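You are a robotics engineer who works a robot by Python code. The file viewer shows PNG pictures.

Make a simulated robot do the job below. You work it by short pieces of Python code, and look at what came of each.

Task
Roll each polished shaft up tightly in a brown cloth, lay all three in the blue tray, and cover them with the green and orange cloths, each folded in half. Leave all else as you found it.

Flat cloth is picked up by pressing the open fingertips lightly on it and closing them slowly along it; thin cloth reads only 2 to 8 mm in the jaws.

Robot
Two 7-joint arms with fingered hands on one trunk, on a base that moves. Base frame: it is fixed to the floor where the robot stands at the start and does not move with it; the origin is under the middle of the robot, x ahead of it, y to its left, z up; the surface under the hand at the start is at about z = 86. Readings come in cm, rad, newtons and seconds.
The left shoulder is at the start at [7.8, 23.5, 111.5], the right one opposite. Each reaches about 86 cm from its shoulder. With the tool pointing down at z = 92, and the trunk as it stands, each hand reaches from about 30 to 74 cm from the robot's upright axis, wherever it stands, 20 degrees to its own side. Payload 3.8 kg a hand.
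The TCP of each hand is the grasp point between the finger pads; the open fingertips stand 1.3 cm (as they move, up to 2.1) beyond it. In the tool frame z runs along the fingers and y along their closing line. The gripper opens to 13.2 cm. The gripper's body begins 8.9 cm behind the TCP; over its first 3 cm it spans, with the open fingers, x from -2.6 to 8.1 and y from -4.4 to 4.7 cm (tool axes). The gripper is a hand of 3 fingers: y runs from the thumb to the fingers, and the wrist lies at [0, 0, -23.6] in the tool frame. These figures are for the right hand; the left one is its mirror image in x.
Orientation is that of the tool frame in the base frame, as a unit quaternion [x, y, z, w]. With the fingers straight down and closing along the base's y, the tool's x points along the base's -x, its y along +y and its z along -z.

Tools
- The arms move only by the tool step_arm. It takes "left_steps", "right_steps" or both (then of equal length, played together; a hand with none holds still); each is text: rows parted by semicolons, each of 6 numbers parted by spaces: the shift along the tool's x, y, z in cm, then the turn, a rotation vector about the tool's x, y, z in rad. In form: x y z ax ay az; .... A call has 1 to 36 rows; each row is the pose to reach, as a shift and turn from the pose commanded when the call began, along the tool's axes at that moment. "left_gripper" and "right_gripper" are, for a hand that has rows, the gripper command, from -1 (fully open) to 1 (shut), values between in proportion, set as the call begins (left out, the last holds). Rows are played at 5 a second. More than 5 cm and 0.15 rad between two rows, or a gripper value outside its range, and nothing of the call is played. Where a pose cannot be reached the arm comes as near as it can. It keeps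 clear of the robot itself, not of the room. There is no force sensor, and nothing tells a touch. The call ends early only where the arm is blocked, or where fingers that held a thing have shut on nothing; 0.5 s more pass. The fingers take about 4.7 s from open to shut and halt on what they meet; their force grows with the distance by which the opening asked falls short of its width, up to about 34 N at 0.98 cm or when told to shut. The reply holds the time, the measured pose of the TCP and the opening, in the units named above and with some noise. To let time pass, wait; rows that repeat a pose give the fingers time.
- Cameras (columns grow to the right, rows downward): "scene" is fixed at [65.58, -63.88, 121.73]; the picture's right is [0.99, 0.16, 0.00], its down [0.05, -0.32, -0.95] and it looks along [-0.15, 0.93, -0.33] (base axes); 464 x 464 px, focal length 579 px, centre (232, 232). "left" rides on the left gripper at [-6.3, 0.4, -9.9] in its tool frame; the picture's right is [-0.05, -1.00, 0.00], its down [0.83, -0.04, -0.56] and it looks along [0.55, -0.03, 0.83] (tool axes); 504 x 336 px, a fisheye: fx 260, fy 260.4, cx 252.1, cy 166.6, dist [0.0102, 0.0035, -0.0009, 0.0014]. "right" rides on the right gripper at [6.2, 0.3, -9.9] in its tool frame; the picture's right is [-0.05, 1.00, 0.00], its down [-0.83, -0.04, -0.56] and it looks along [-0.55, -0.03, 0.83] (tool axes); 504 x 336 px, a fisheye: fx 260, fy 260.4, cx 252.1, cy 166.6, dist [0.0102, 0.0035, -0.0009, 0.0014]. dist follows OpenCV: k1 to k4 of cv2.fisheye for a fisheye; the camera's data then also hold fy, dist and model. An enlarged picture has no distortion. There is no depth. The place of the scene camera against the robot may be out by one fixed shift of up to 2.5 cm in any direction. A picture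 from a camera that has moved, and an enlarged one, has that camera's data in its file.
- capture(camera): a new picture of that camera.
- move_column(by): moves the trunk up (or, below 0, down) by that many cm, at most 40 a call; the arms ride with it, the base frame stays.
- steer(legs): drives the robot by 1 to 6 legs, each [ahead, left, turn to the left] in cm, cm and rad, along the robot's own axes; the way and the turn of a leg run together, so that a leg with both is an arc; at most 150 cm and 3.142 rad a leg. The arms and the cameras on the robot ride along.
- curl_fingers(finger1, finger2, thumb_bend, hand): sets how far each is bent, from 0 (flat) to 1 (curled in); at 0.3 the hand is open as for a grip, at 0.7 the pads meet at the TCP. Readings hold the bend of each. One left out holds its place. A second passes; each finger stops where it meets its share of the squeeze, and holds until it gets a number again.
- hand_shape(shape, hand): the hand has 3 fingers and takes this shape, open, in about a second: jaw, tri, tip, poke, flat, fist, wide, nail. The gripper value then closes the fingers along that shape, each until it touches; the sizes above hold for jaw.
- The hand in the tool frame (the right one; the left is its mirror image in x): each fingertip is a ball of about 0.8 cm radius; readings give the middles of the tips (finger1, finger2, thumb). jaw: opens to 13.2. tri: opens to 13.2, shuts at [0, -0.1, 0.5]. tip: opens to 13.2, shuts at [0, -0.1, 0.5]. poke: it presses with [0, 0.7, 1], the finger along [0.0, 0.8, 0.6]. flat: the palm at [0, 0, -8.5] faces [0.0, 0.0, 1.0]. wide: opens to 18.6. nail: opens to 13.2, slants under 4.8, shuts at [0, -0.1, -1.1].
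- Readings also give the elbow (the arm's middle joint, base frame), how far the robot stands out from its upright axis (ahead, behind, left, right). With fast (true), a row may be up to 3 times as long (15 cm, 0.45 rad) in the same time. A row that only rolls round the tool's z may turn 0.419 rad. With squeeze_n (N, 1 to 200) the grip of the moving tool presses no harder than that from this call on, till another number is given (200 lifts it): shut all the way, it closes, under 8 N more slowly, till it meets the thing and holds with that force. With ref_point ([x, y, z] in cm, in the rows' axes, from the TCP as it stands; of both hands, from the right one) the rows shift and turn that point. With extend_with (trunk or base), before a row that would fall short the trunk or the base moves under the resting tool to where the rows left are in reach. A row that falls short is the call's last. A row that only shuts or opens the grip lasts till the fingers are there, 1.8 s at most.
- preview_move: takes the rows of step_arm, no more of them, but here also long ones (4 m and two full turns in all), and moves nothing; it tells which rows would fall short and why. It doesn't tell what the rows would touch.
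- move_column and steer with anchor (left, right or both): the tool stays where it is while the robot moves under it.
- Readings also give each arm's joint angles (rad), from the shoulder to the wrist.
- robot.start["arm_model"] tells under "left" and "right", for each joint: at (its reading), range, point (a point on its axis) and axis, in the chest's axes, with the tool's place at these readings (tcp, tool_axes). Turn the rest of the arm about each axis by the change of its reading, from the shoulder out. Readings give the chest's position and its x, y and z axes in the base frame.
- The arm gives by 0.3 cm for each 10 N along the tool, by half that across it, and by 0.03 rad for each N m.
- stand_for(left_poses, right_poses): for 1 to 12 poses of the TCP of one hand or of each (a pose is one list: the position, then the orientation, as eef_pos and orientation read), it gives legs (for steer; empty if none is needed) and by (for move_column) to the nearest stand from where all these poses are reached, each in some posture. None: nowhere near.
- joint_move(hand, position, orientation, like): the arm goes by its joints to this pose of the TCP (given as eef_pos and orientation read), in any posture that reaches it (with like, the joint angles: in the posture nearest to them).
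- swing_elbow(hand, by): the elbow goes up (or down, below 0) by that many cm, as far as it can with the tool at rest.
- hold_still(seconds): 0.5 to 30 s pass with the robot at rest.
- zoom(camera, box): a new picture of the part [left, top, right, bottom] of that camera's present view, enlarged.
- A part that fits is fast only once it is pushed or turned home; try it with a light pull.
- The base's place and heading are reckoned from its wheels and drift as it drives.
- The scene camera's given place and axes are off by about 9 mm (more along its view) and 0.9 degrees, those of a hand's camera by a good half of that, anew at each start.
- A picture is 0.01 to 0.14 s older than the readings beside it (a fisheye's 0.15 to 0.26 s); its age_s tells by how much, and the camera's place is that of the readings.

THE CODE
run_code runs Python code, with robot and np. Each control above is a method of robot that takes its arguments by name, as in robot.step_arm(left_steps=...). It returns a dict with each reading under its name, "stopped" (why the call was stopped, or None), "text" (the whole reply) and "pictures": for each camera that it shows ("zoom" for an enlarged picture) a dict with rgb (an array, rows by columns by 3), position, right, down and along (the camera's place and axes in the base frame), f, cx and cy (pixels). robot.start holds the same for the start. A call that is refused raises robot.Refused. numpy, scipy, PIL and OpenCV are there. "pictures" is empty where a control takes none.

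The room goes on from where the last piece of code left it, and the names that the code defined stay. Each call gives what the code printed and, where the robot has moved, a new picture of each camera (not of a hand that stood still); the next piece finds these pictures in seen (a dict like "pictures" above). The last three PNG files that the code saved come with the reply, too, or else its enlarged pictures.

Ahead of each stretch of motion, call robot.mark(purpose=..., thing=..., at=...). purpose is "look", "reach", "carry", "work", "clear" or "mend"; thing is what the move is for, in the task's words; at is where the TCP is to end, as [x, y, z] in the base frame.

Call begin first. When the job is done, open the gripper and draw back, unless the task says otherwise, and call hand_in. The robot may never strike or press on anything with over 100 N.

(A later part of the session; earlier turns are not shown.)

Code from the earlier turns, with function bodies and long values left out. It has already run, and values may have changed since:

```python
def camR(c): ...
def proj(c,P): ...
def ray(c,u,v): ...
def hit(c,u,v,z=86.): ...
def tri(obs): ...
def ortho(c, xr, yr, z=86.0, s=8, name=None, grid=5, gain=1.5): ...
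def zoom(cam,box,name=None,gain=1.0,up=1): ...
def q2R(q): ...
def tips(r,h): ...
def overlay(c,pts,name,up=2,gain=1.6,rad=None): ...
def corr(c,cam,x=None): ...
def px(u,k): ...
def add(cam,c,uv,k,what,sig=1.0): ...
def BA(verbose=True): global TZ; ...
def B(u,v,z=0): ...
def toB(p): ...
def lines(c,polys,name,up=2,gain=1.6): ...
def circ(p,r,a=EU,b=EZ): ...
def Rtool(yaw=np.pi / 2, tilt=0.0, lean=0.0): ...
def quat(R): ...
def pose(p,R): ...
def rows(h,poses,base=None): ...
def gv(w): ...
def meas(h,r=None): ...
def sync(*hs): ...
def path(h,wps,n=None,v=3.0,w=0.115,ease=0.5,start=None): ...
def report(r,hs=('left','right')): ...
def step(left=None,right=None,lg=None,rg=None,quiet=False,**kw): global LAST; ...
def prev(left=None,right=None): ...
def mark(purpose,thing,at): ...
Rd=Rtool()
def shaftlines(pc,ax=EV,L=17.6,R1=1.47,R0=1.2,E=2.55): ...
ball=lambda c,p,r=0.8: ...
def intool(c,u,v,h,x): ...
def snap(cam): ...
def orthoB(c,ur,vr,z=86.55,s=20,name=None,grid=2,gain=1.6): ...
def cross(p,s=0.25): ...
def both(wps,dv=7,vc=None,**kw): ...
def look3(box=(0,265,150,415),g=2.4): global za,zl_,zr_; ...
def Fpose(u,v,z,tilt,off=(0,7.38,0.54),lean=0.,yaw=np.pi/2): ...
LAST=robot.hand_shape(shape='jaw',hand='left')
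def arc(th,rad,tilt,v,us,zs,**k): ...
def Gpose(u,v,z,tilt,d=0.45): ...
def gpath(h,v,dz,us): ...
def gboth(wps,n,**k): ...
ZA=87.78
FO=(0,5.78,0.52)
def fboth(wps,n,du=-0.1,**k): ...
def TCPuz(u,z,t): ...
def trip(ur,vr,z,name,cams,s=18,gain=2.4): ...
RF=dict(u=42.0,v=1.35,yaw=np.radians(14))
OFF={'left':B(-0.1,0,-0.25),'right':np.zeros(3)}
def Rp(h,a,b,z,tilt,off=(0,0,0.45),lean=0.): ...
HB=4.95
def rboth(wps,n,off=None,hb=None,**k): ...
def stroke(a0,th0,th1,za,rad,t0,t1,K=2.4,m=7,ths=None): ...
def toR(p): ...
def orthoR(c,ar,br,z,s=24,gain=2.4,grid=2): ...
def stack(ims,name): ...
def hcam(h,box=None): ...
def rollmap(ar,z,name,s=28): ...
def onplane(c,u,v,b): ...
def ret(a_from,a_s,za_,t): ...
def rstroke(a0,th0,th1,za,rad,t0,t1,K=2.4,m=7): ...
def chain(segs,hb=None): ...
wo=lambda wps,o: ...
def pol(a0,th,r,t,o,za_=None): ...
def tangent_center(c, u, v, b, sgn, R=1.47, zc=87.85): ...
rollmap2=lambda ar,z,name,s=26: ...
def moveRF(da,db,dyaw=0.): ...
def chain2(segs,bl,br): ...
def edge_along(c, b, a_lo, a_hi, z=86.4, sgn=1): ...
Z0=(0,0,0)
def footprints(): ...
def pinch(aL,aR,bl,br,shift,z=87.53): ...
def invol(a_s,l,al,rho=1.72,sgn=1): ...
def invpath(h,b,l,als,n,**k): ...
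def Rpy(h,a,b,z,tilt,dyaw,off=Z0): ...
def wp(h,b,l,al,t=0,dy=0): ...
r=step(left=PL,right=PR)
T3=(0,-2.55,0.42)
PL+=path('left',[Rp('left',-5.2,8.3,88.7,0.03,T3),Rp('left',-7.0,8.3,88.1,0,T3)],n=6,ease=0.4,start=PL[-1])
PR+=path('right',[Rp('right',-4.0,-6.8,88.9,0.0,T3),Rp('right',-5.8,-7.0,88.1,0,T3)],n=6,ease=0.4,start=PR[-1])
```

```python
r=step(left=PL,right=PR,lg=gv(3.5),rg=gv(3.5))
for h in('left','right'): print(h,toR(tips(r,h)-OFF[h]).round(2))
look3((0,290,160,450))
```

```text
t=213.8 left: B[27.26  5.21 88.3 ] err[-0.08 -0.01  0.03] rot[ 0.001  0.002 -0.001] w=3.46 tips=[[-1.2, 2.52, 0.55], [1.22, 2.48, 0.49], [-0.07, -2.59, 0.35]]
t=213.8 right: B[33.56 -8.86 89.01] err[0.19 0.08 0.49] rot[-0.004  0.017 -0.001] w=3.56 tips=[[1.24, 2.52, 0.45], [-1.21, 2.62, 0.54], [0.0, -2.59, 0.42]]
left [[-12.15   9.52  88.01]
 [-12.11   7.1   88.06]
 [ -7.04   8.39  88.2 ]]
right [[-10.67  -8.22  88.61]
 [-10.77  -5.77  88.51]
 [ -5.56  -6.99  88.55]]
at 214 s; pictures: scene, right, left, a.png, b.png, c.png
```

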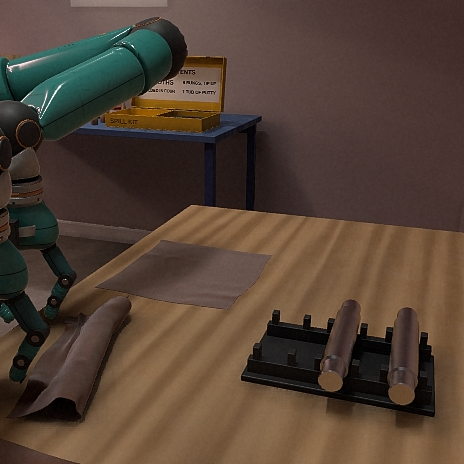

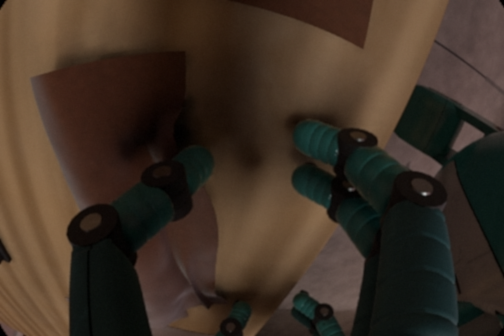

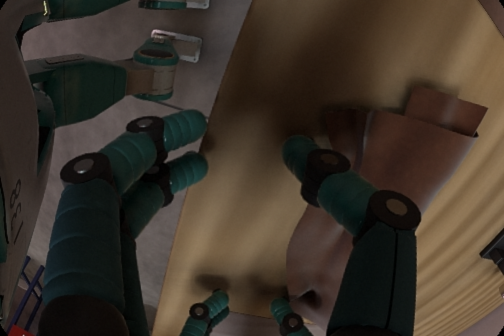

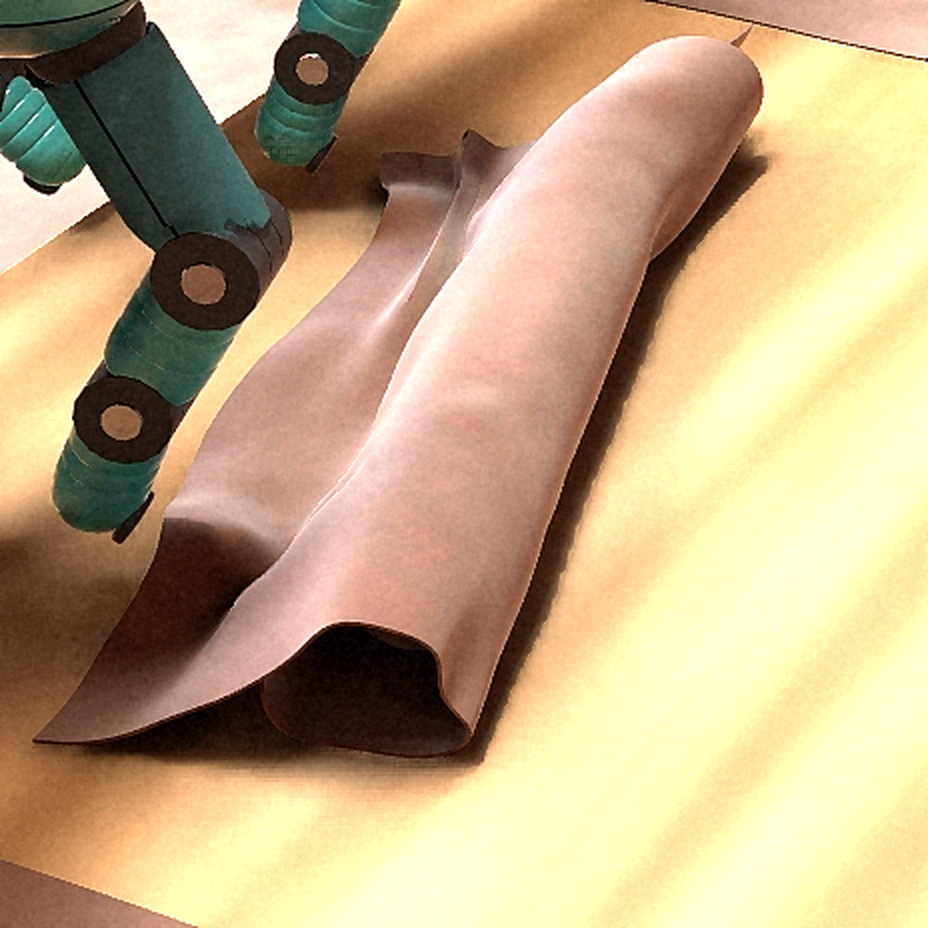

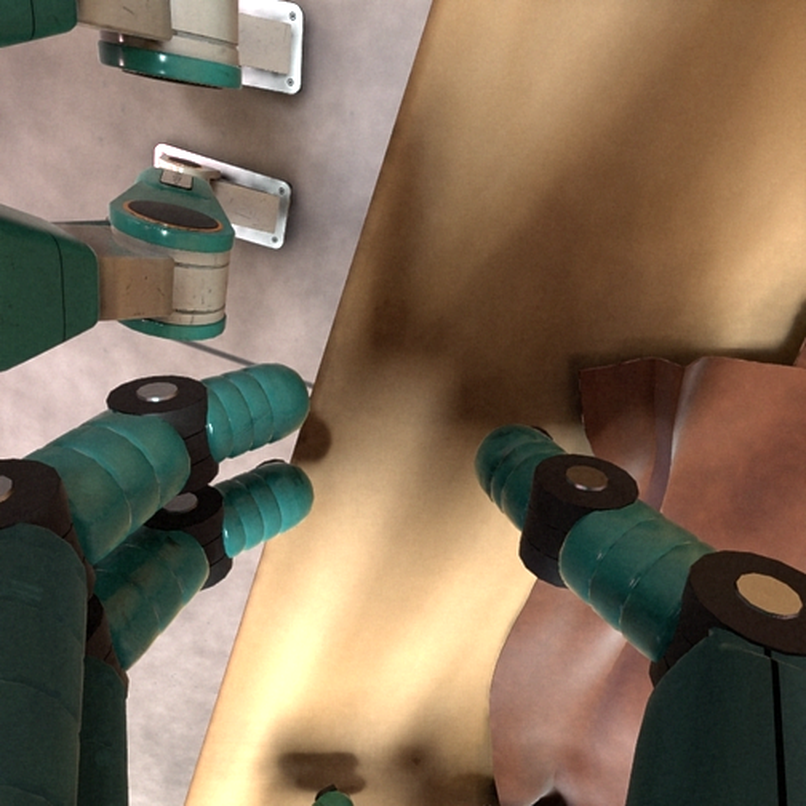

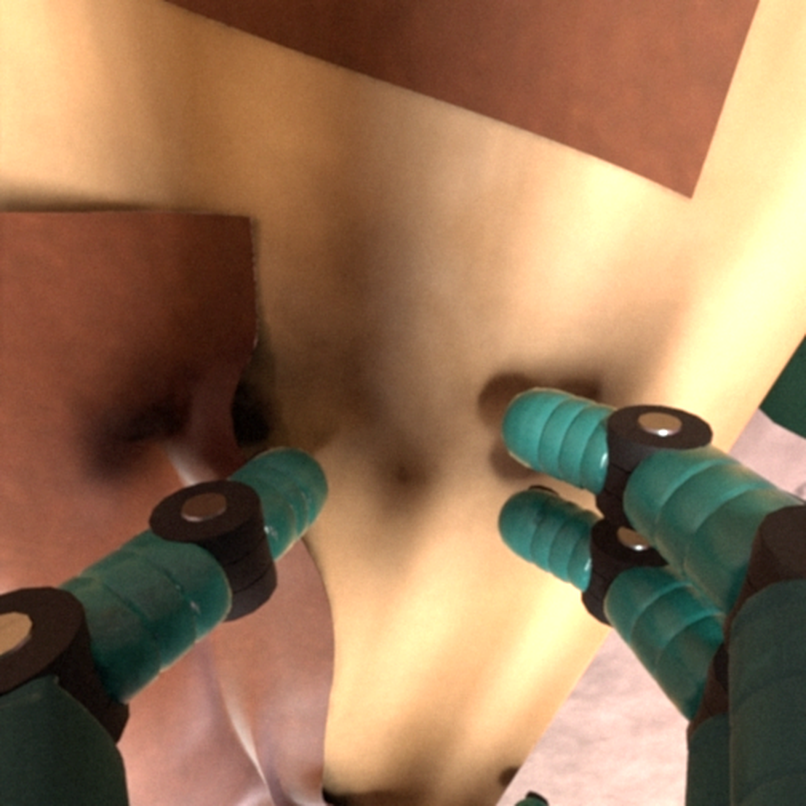

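```python
mark('reach','rolled brown cloth',Rp('right',-3.0,-HB,ZA+3.4,0.25,FO)[0])
PL=path('left',[Rp('left',-9.3,8.0,91.5,0.03,Z0),Rp('left',-3.5,6.3,94.0,0.15,Z0),Rp('left',-3.0,HB,ZA+3.6,0.25,FO)],n=13)
PR=path('right',[Rp('right',-7.9,-6.8,91.8,0.0,Z0),Rp('right',-3.0,-5.8,94.0,0.12,Z0),Rp('right',-3.0,-HB,ZA+3.6,0.25,FO)],n=13)
r=step(left=PL,right=PR,lg=gv(10),rg=gv(10))
rollmap2((-8,8),88.3,'m.png',s=30)
za=zoom('scene',(0,275,170,445),'a.png',2.4,2)
```

```text
t=216.8 left: B[39.74  5.76 93.04] err[-0.07 -0.04 -0.02] rot[ 0.001  0.006 -0.002] w=9.99 tips=[[-1.19, 5.66, 0.64], [1.17, 5.81, 0.47], [0.03, -5.9, 0.39]]
t=216.8 right: B[43.32 -3.53 93.59] err[0.31 0.08 0.28] rot[-0.005  0.021  0.   ] w=9.87 tips=[[1.17, 5.85, 0.46], [-1.19, 5.78, 0.43], [-0.01, -5.9, 0.31]]
at 217 s; pictures: scene, right, left, m.png, a.png
```

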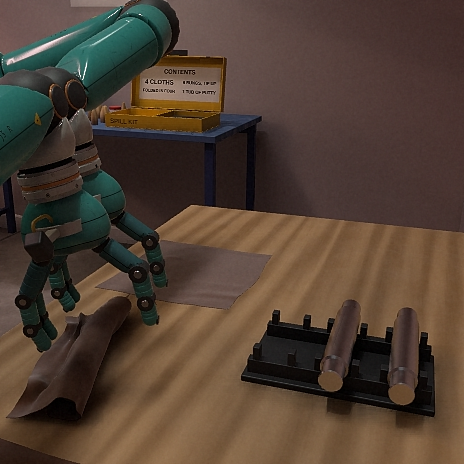

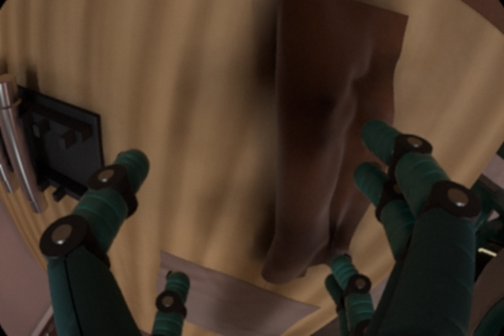

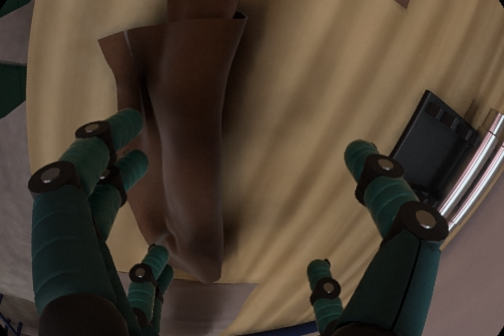

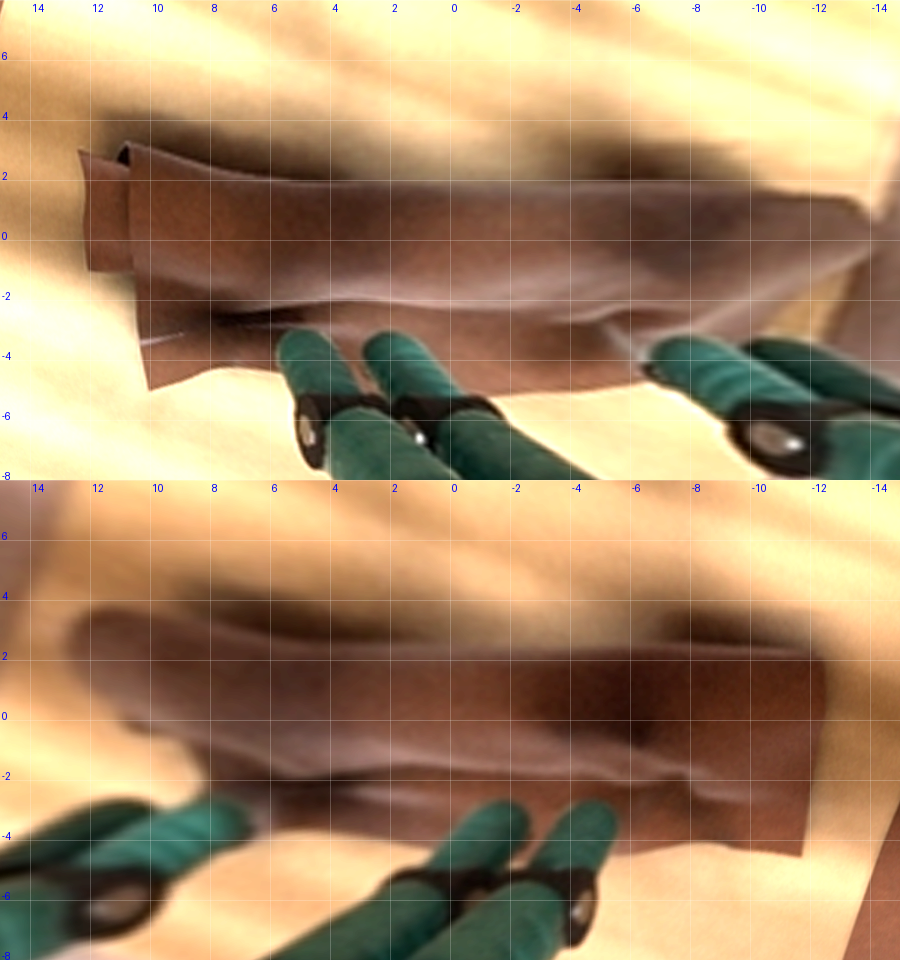

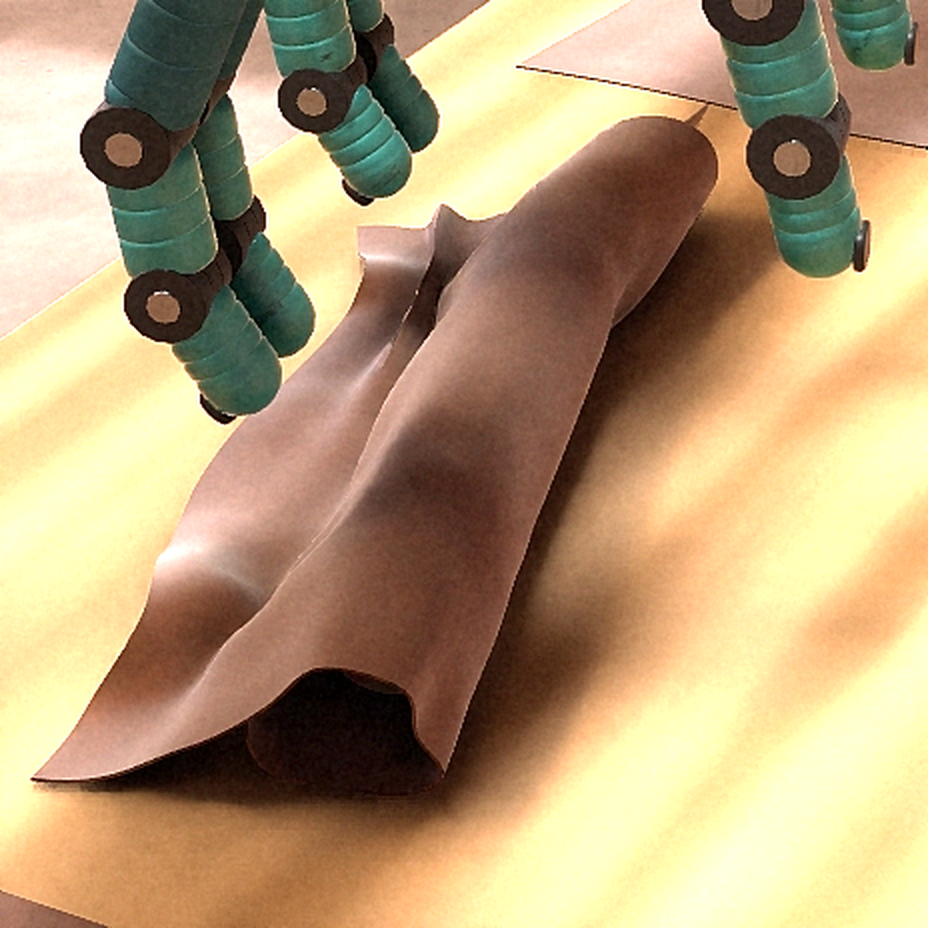

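```python
a_s=0.4
S=stroke(a_s,-55,34,ZA+0.05,2.2,0.15,0.33,K=2.45)
print(np.round(S,2))
P=chain([(wo([(a_s-2.75,ZA+1.9,0.15),S[0]],FO),4,dict(ease=0.7)),(wo(S[1:],FO),12,dict(ease=0.4))])
mark('work','roll the shaft up in the brown cloth',P['right'][-1][0])
r=step(left=P['left'],right=P['right'])
print([l for l in r['text'].split('\n') if 'reach' in l])
rollmap2((-4,12),88.3,'m.png',s=30)
za=zoom('scene',(20,275,190,445),'a.png',2.4,2)
```

```text
[[-1.4  89.09  0.15]
 [-0.38 89.51  0.18]
 [ 0.73 89.82  0.21]
 [ 1.9  89.99  0.24]
 [ 3.1  90.04  0.27]
 [ 4.32 89.98  0.3 ]
 [ 5.5  89.75  0.33]]
t=220.5 left: B[47.7   8.4  91.88] err[-0.03  0.01  0.01] rot[ 0.003  0.003 -0.002] w=10.01 tips=[[-1.19, 5.66, 0.64], [1.17, 5.81, 0.47], [0.03, -5.9, 0.39]]
t=220.5 right: B[51.23 -0.93 92.22] err[0.31 0.08 0.1 ] rot[-0.007  0.022 -0.002] w=9.89 tips=[[1.17, 5.85, 0.46], [-1.19, 5.78, 0.43], [-0.01, -5.9, 0.31]]
[]
at 220 s; pictures: scene, right, left, m.png, a.png
```

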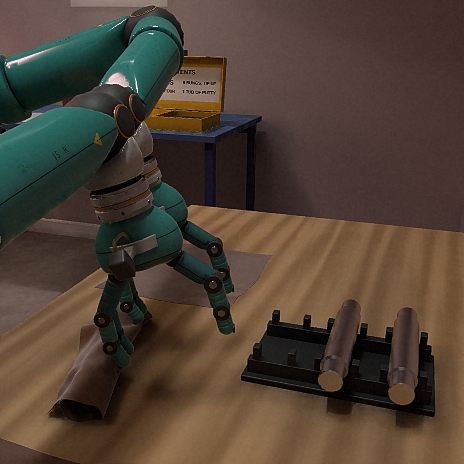

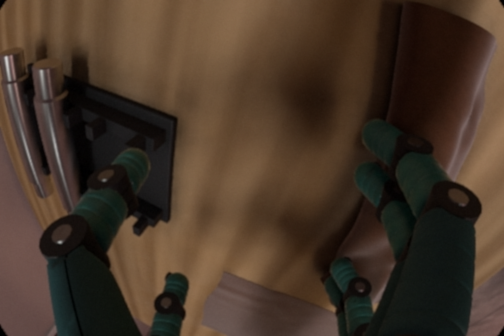

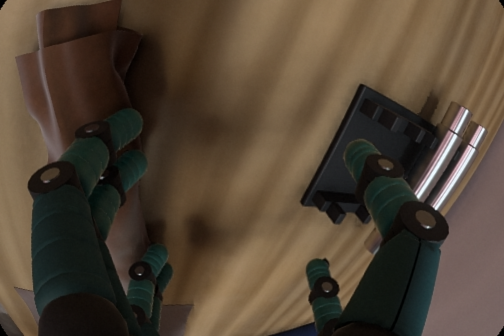

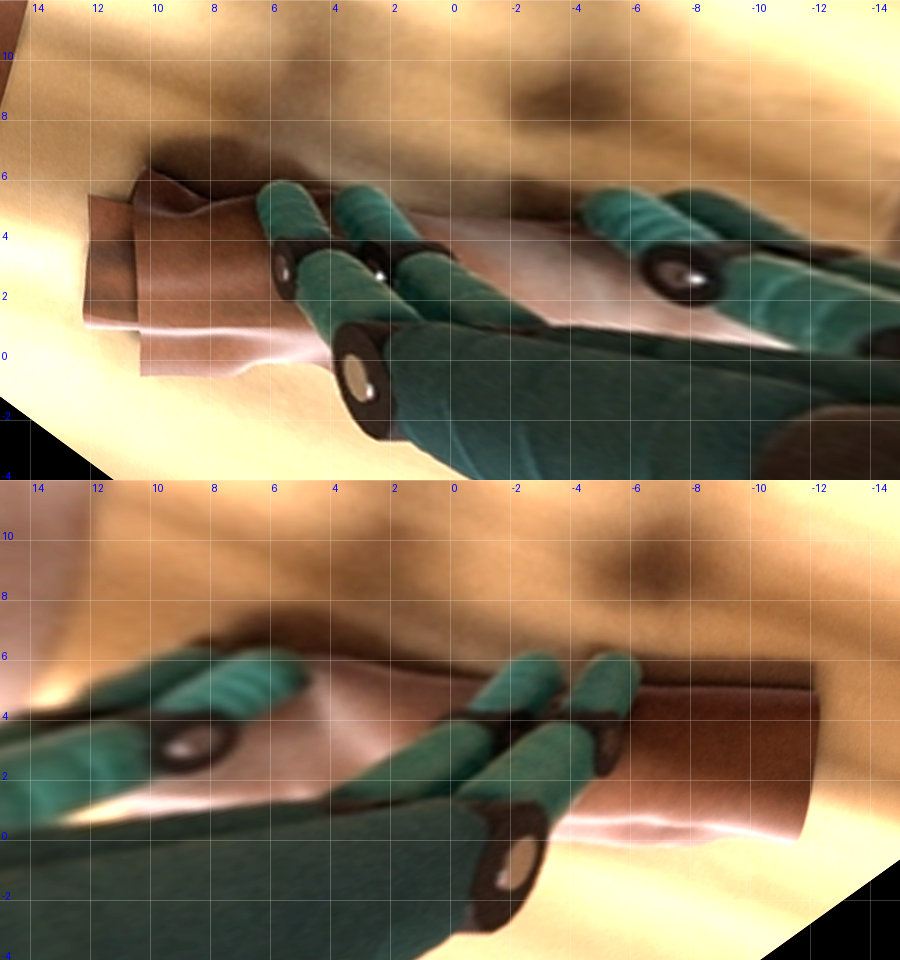

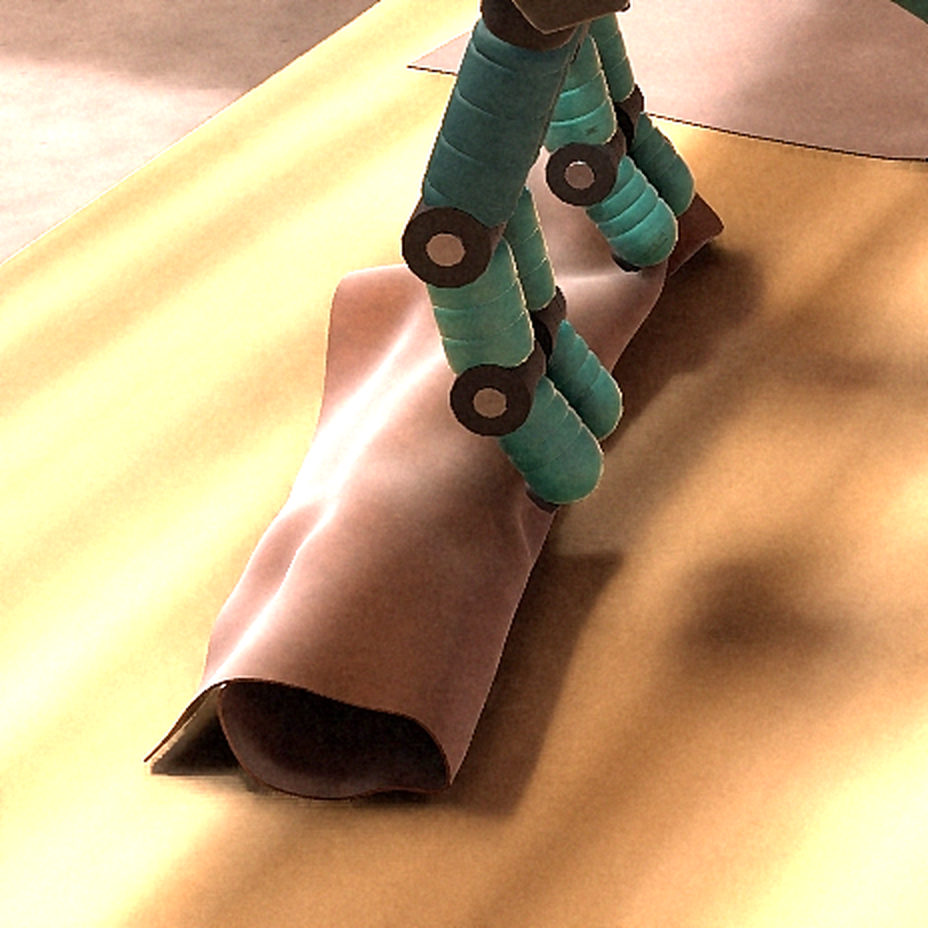

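```python
mark('work','roll the shaft up in the brown cloth',Rp('right',1.0,-HB,ZA+3.3,0.25,FO)[0])
P=chain([(wo([(5.5,ZA+3.2,0.32),(3.2,ZA+3.8,0.28),(0.9,ZA+3.4,0.25)],FO),6,dict(ease=0.6))])
r=step(left=P['left'],right=P['right'])
rollmap2((-4,12),88.3,'m.png',s=30)
za=zoom('scene',(20,275,190,445),'a.png',2.4,2)
```

```text
t=222.1 left: B[43.46  6.98 92.87] err[-0.06 -0.03  0.01] rot[-0.004 -0.003 -0.004] w=10.01 tips=[[-1.19, 5.66, 0.64], [1.17, 5.81, 0.47], [0.03, -5.9, 0.39]]
t=222.1 right: B[46.97 -2.33 93.24] err[0.26 0.06 0.13] rot[-0.004  0.019  0.   ] w=9.89 tips=[[1.17, 5.85, 0.46], [-1.19, 5.78, 0.43], [-0.01, -5.9, 0.31]]
at 222 s; pictures: scene, right, left, m.png, a.png
```

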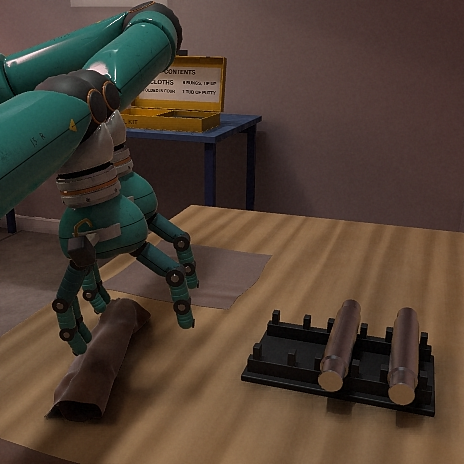

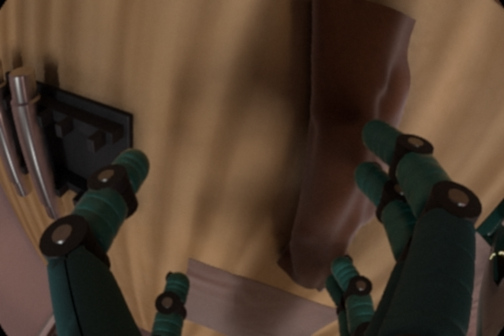

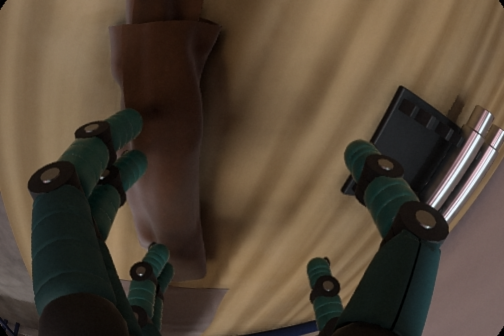

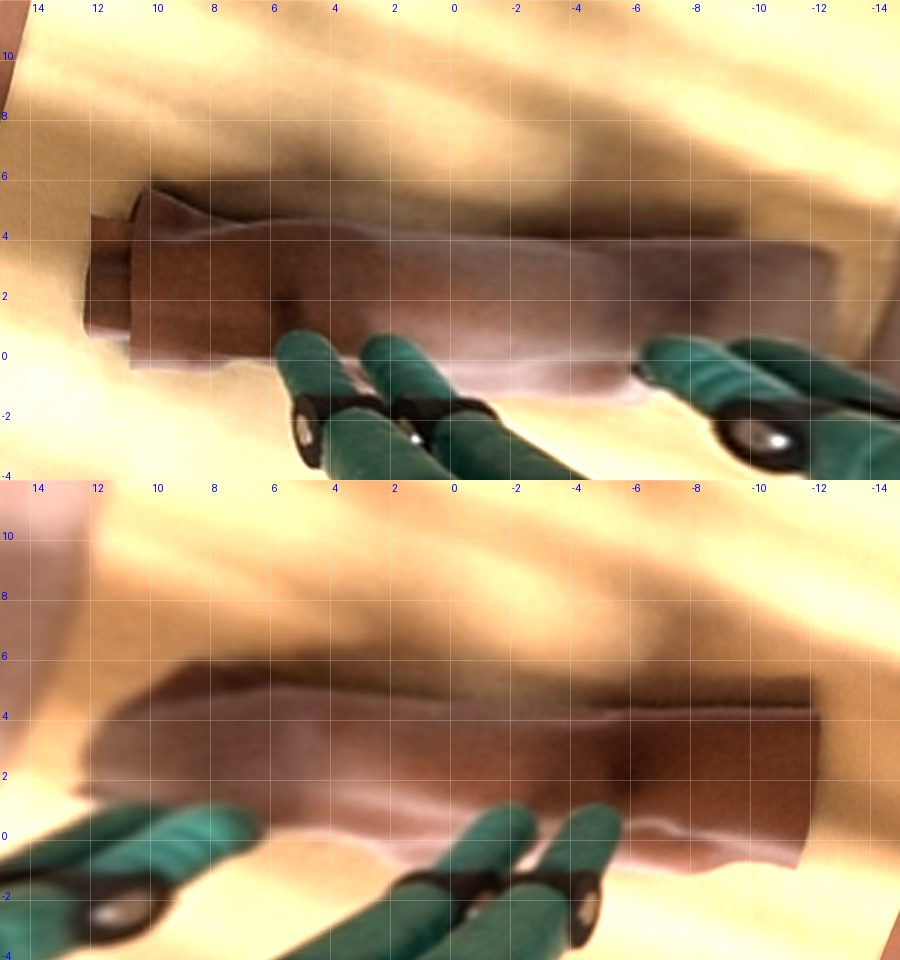

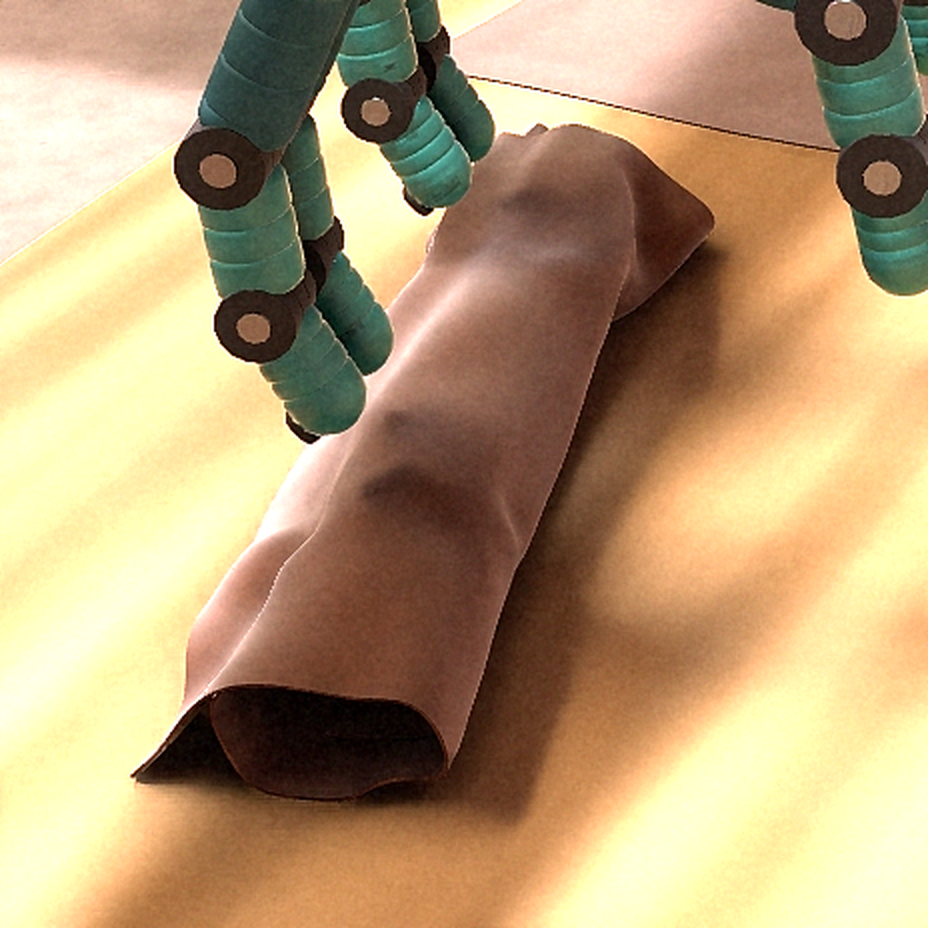

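```python
sync('right')
a_s=2.6
S=stroke(a_s,-68,28,ZA+0.05,2.2,0.2,0.33,K=2.45)
print(np.round(S,2))
P=chain([(wo([(a_s-2.95,ZA+2.0,0.22),(a_s-2.8,ZA+1.05,0.2),S[0]],FO),5,dict(ease=0.6)),(wo(S[1:],FO),13,dict(ease=0.4))])
mark('work','roll the shaft up in the brown cloth',P['right'][-1][0])
r=step(left=P['left'],right=P['right'])
rollmap2((-2,14),88.3,'m.png',s=30)
za=zoom('scene',(30,275,200,445),'a.png',2.4,2)
```

```text
[[ 0.56 88.65  0.2 ]
 [ 1.55 89.18  0.22]
 [ 2.68 89.61  0.24]
 [ 3.9  89.9   0.26]
 [ 5.18 90.02  0.29]
 [ 6.49 90.03  0.31]
 [ 7.79 89.88  0.33]]
t=226.2 left: B[49.85  9.12 92.03] err[-0.06  0.01  0.04] rot[-0.004  0.001 -0.003] w=9.99 tips=[[-1.22, 5.88, 0.53], [1.17, 5.81, 0.47], [0.03, -5.9, 0.39]]
t=226.2 right: B[53.15 -0.22 92.28] err[0.05 0.07 0.04] rot[-0.006  0.005  0.   ] w=10.01 tips=[[1.25, 5.93, 0.5], [-1.14, 5.71, 0.51], [-0.06, -6.03, 0.47]]
at 226 s; pictures: scene, right, left, m.png, a.png
```

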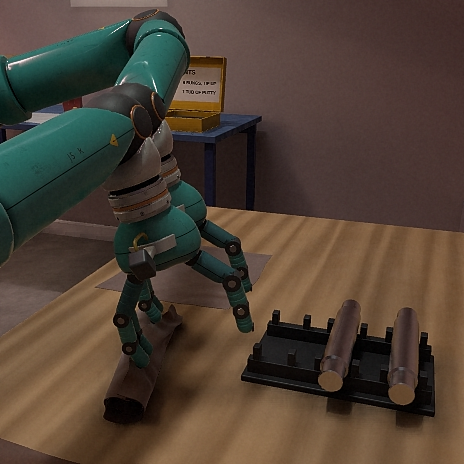

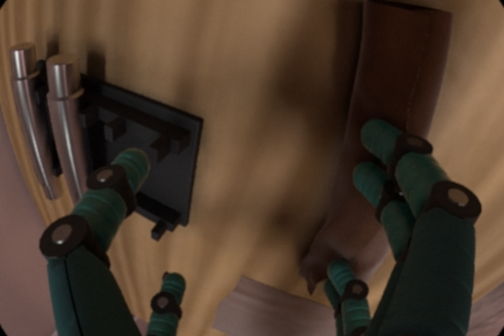

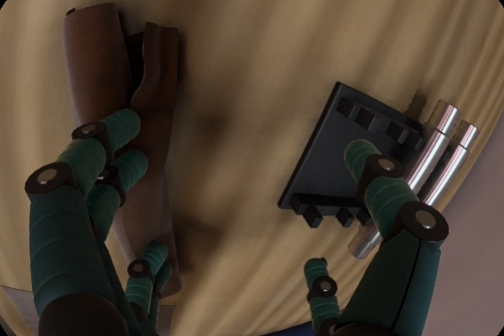

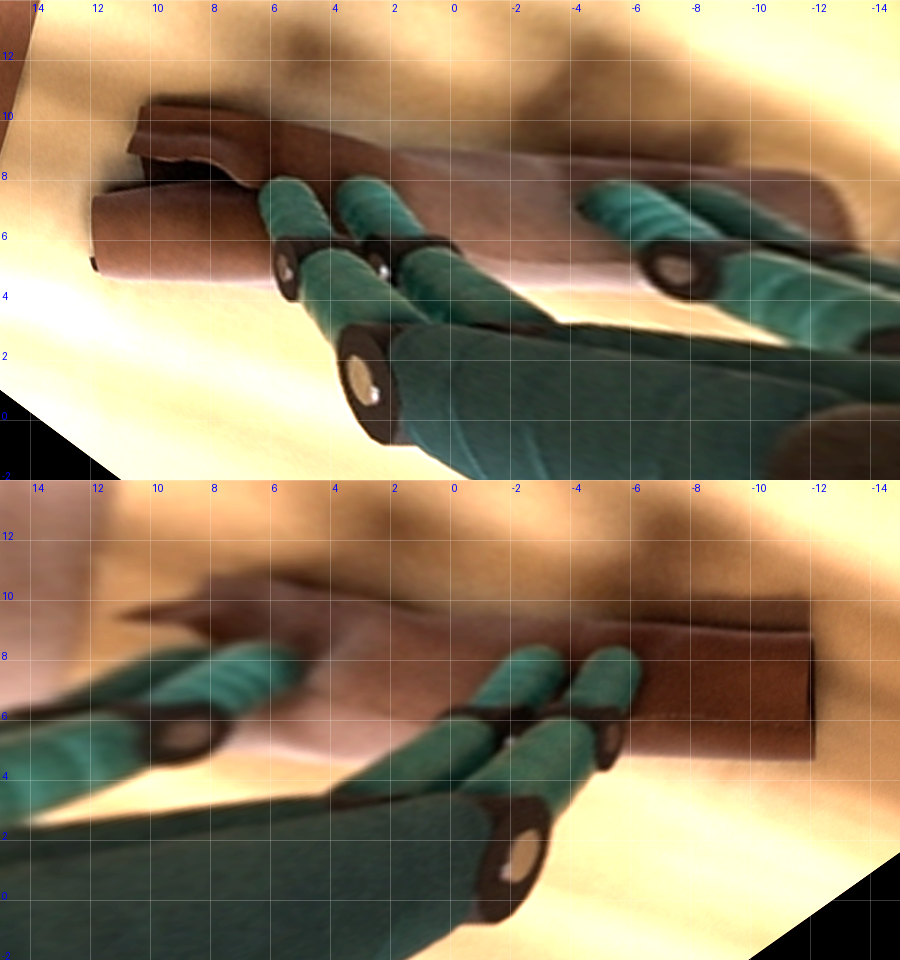

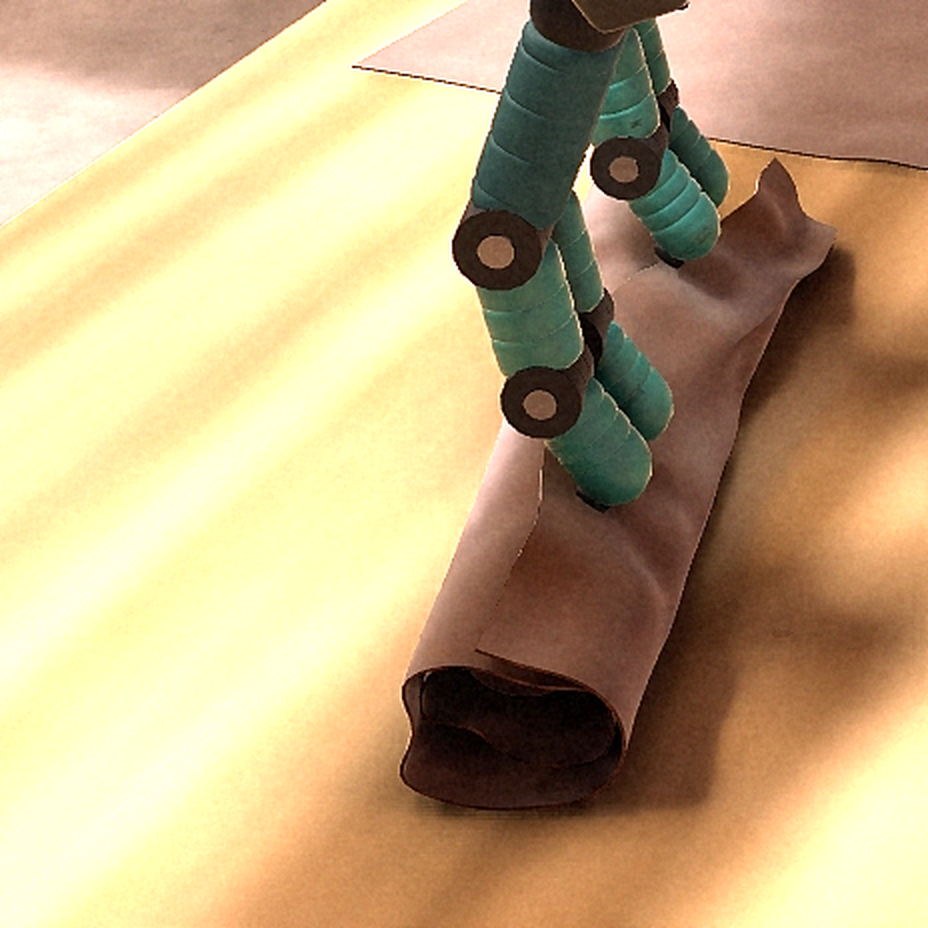

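```python
a_s=6.8
S=stroke(a_s,-68,24,ZA+0.05,2.2,0.25,0.35,K=2.45)
P=chain([(wo([(7.7,ZA+3.2,0.32),(a_s-0.8,ZA+3.6,0.3),(a_s-2.95,ZA+2.2,0.27),(a_s-2.85,ZA+1.05,0.25),S[0]],FO),9,dict(ease=0.5)),(wo(S[1:],FO),12,dict(ease=0.4))])
mark('work','roll the shaft up in the brown cloth',P['right'][-1][0])
r=step(left=P['left'],right=P['right'])
rollmap2((3,19),88.3,'m.png',s=30)
za=zoom('scene',(70,275,240,445),'a.png',2.4,2)
```

```text
t=230.8 left: B[53.49 10.3  92.18] err[-0.06 -0.    0.03] rot[-0.     0.006  0.   ] w=10.04 tips=[[-1.16, 5.84, 0.63], [1.17, 5.81, 0.47], [0.03, -5.9, 0.39]]
t=230.8 right: B[56.8   1.01 92.47] err[0.06 0.11 0.07] rot[0.002 0.007 0.002] w=9.97 tips=[[1.14, 5.85, 0.42], [-1.24, 5.82, 0.46], [-0.06, -6.03, 0.47]]
at 231 s; pictures: scene, right, left, m.png, a.png
```

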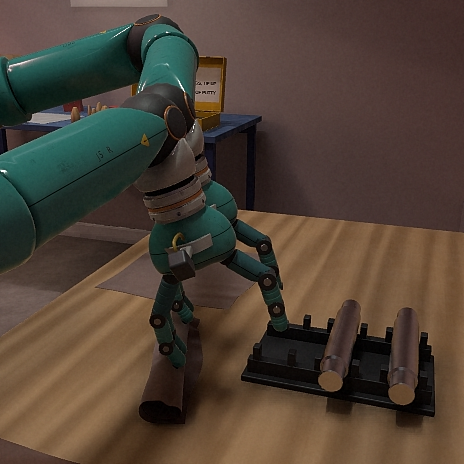

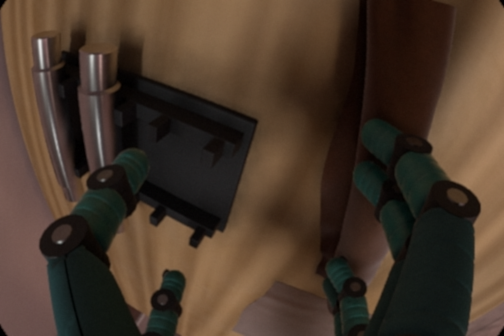

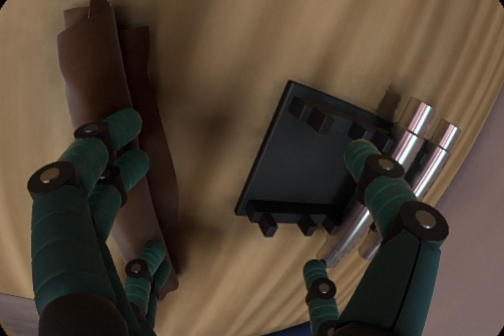

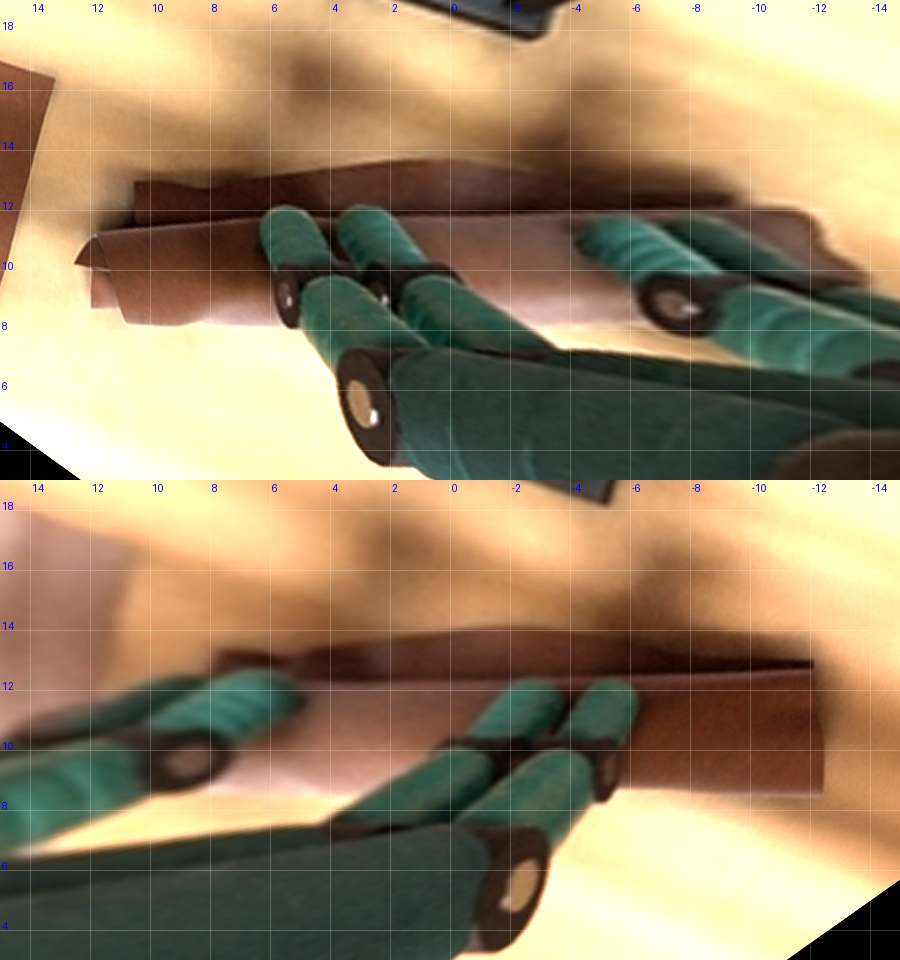

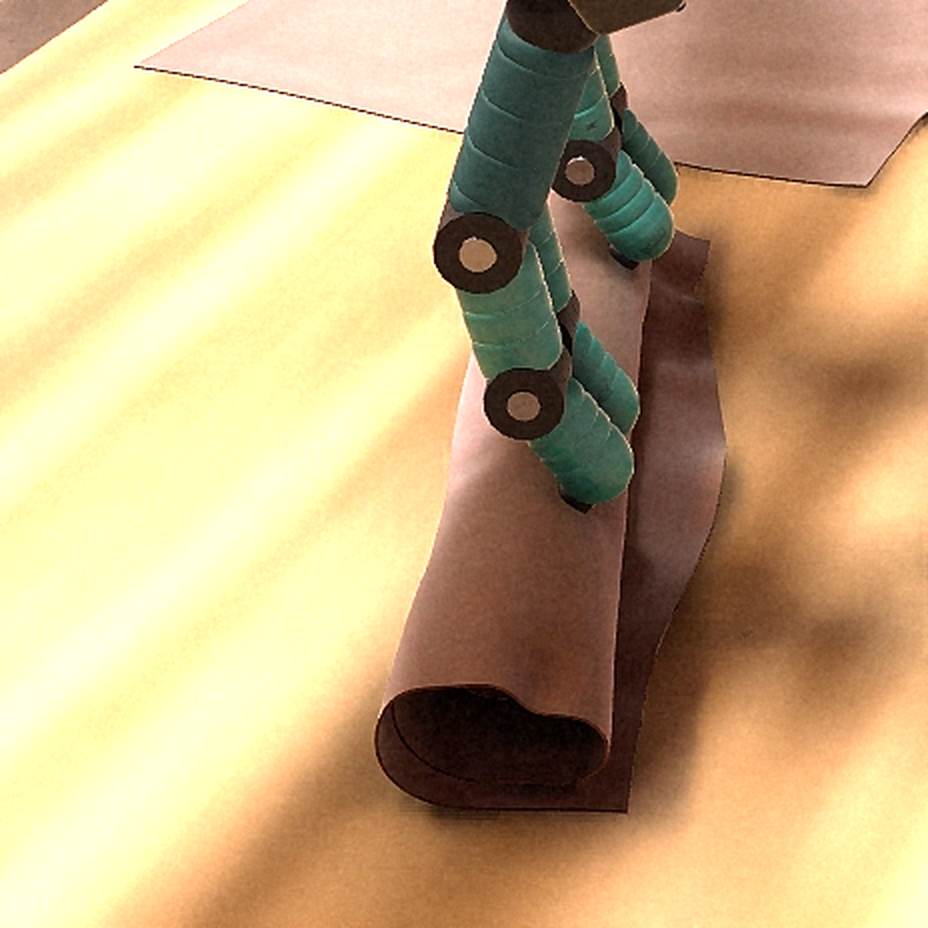

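```python
a_s=10.5
S=stroke(a_s,-62,16,ZA+0.05,2.2,0.3,0.36,K=2.45)
P=chain([(wo([(11.5,ZA+3.1,0.35),(a_s-0.8,ZA+3.5,0.32),(a_s-2.85,ZA+2.2,0.3),(a_s-2.7,ZA+1.25,0.3),S[0]],FO),9,dict(ease=0.5)),(wo(S[1:],FO),11,dict(ease=0.6))])
mark('work','roll the shaft up in the brown cloth',P['right'][-1][0])
r=step(left=P['left'],right=P['right'])
rollmap2((6,22),88.3,'m.png',s=30)
za=zoom('scene',(100,275,270,445),'a.png',2.4,2)
```

```text
t=235.3 left: B[56.12 11.16 92.33] err[-0.05 -0.02  0.05] rot[-0.002  0.006 -0.001] w=9.99 tips=[[-1.19, 5.65, 0.57], [1.16, 5.71, 0.55], [0.03, -5.9, 0.39]]
t=235.3 right: B[59.39  1.9  92.89] err[0.03 0.14 0.36] rot[-0.002  0.008  0.004] w=9.97 tips=[[1.15, 5.6, 0.59], [-1.17, 5.61, 0.62], [-0.06, -6.03, 0.47]]
at 237 s; pictures: scene, right, left, m.png, a.png
```

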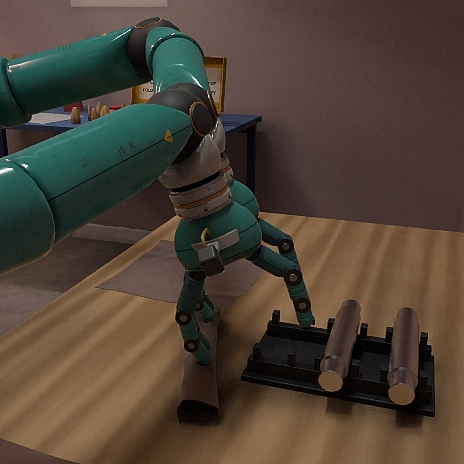

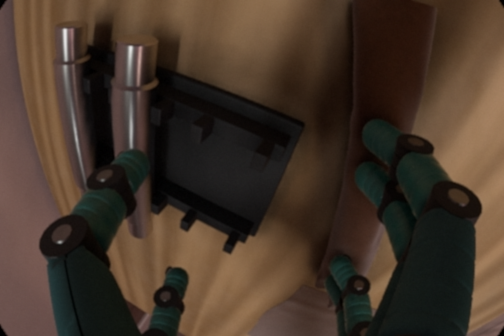

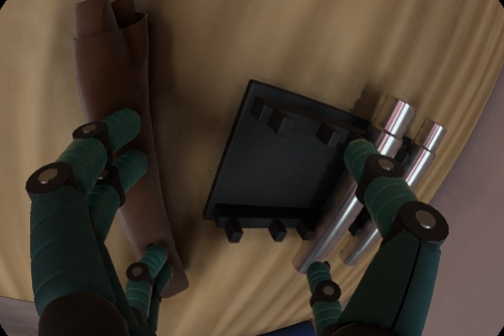

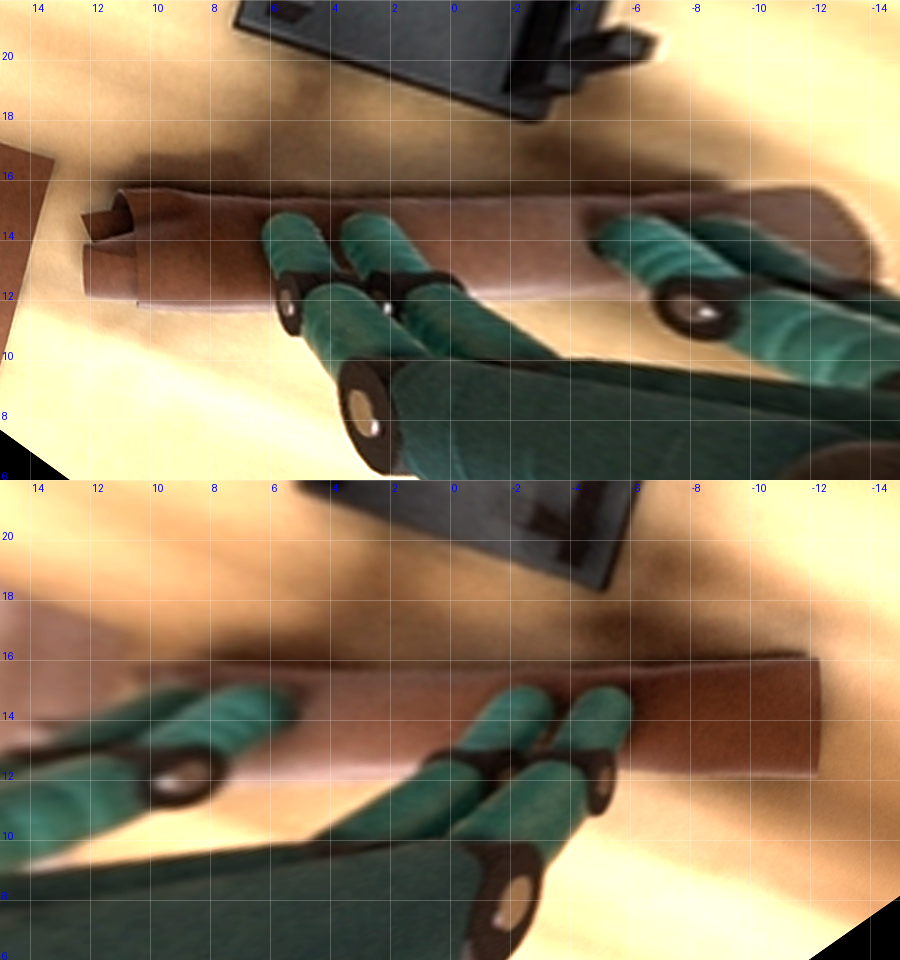

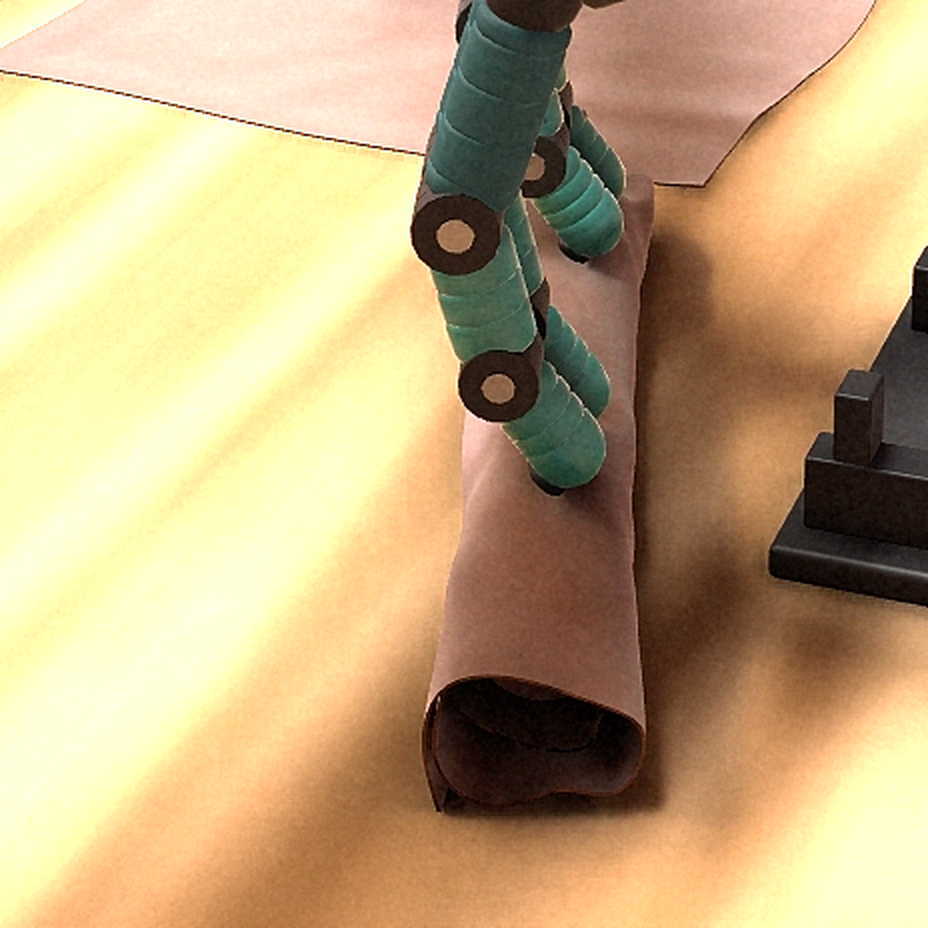

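```python
moveRF(14.0,-0.3); ROLL_B=dict(RF); print(ROLL_B)
print(Rd, Rtool())
cl=corr(zoom('left',(168,0,504,336)),'left'); cr=corr(zoom('right',(0,0,336,336)),'right')
stack([orthoB(cl,(56,82),(-6,22),z=90.45,s=22),orthoB(cr,(56,82),(-6,22),z=90.45,s=22)],'m.png')
```

```text
{'u': np.float64(52.50648380043692), 'v': np.float64(4.408746744252075), 'yaw': np.float64(0.317649923862968)}
[[-0.16332596 -0.98657216  0.        ]
 [-0.98657216  0.16332596  0.        ]
 [ 0.          0.         -1.        ]] [[-0.16332596 -0.98657216  0.        ]
 [-0.98657216  0.16332596  0.        ]
 [ 0.          0.         -1.        ]]
at 242 s; pictures: m.png
```

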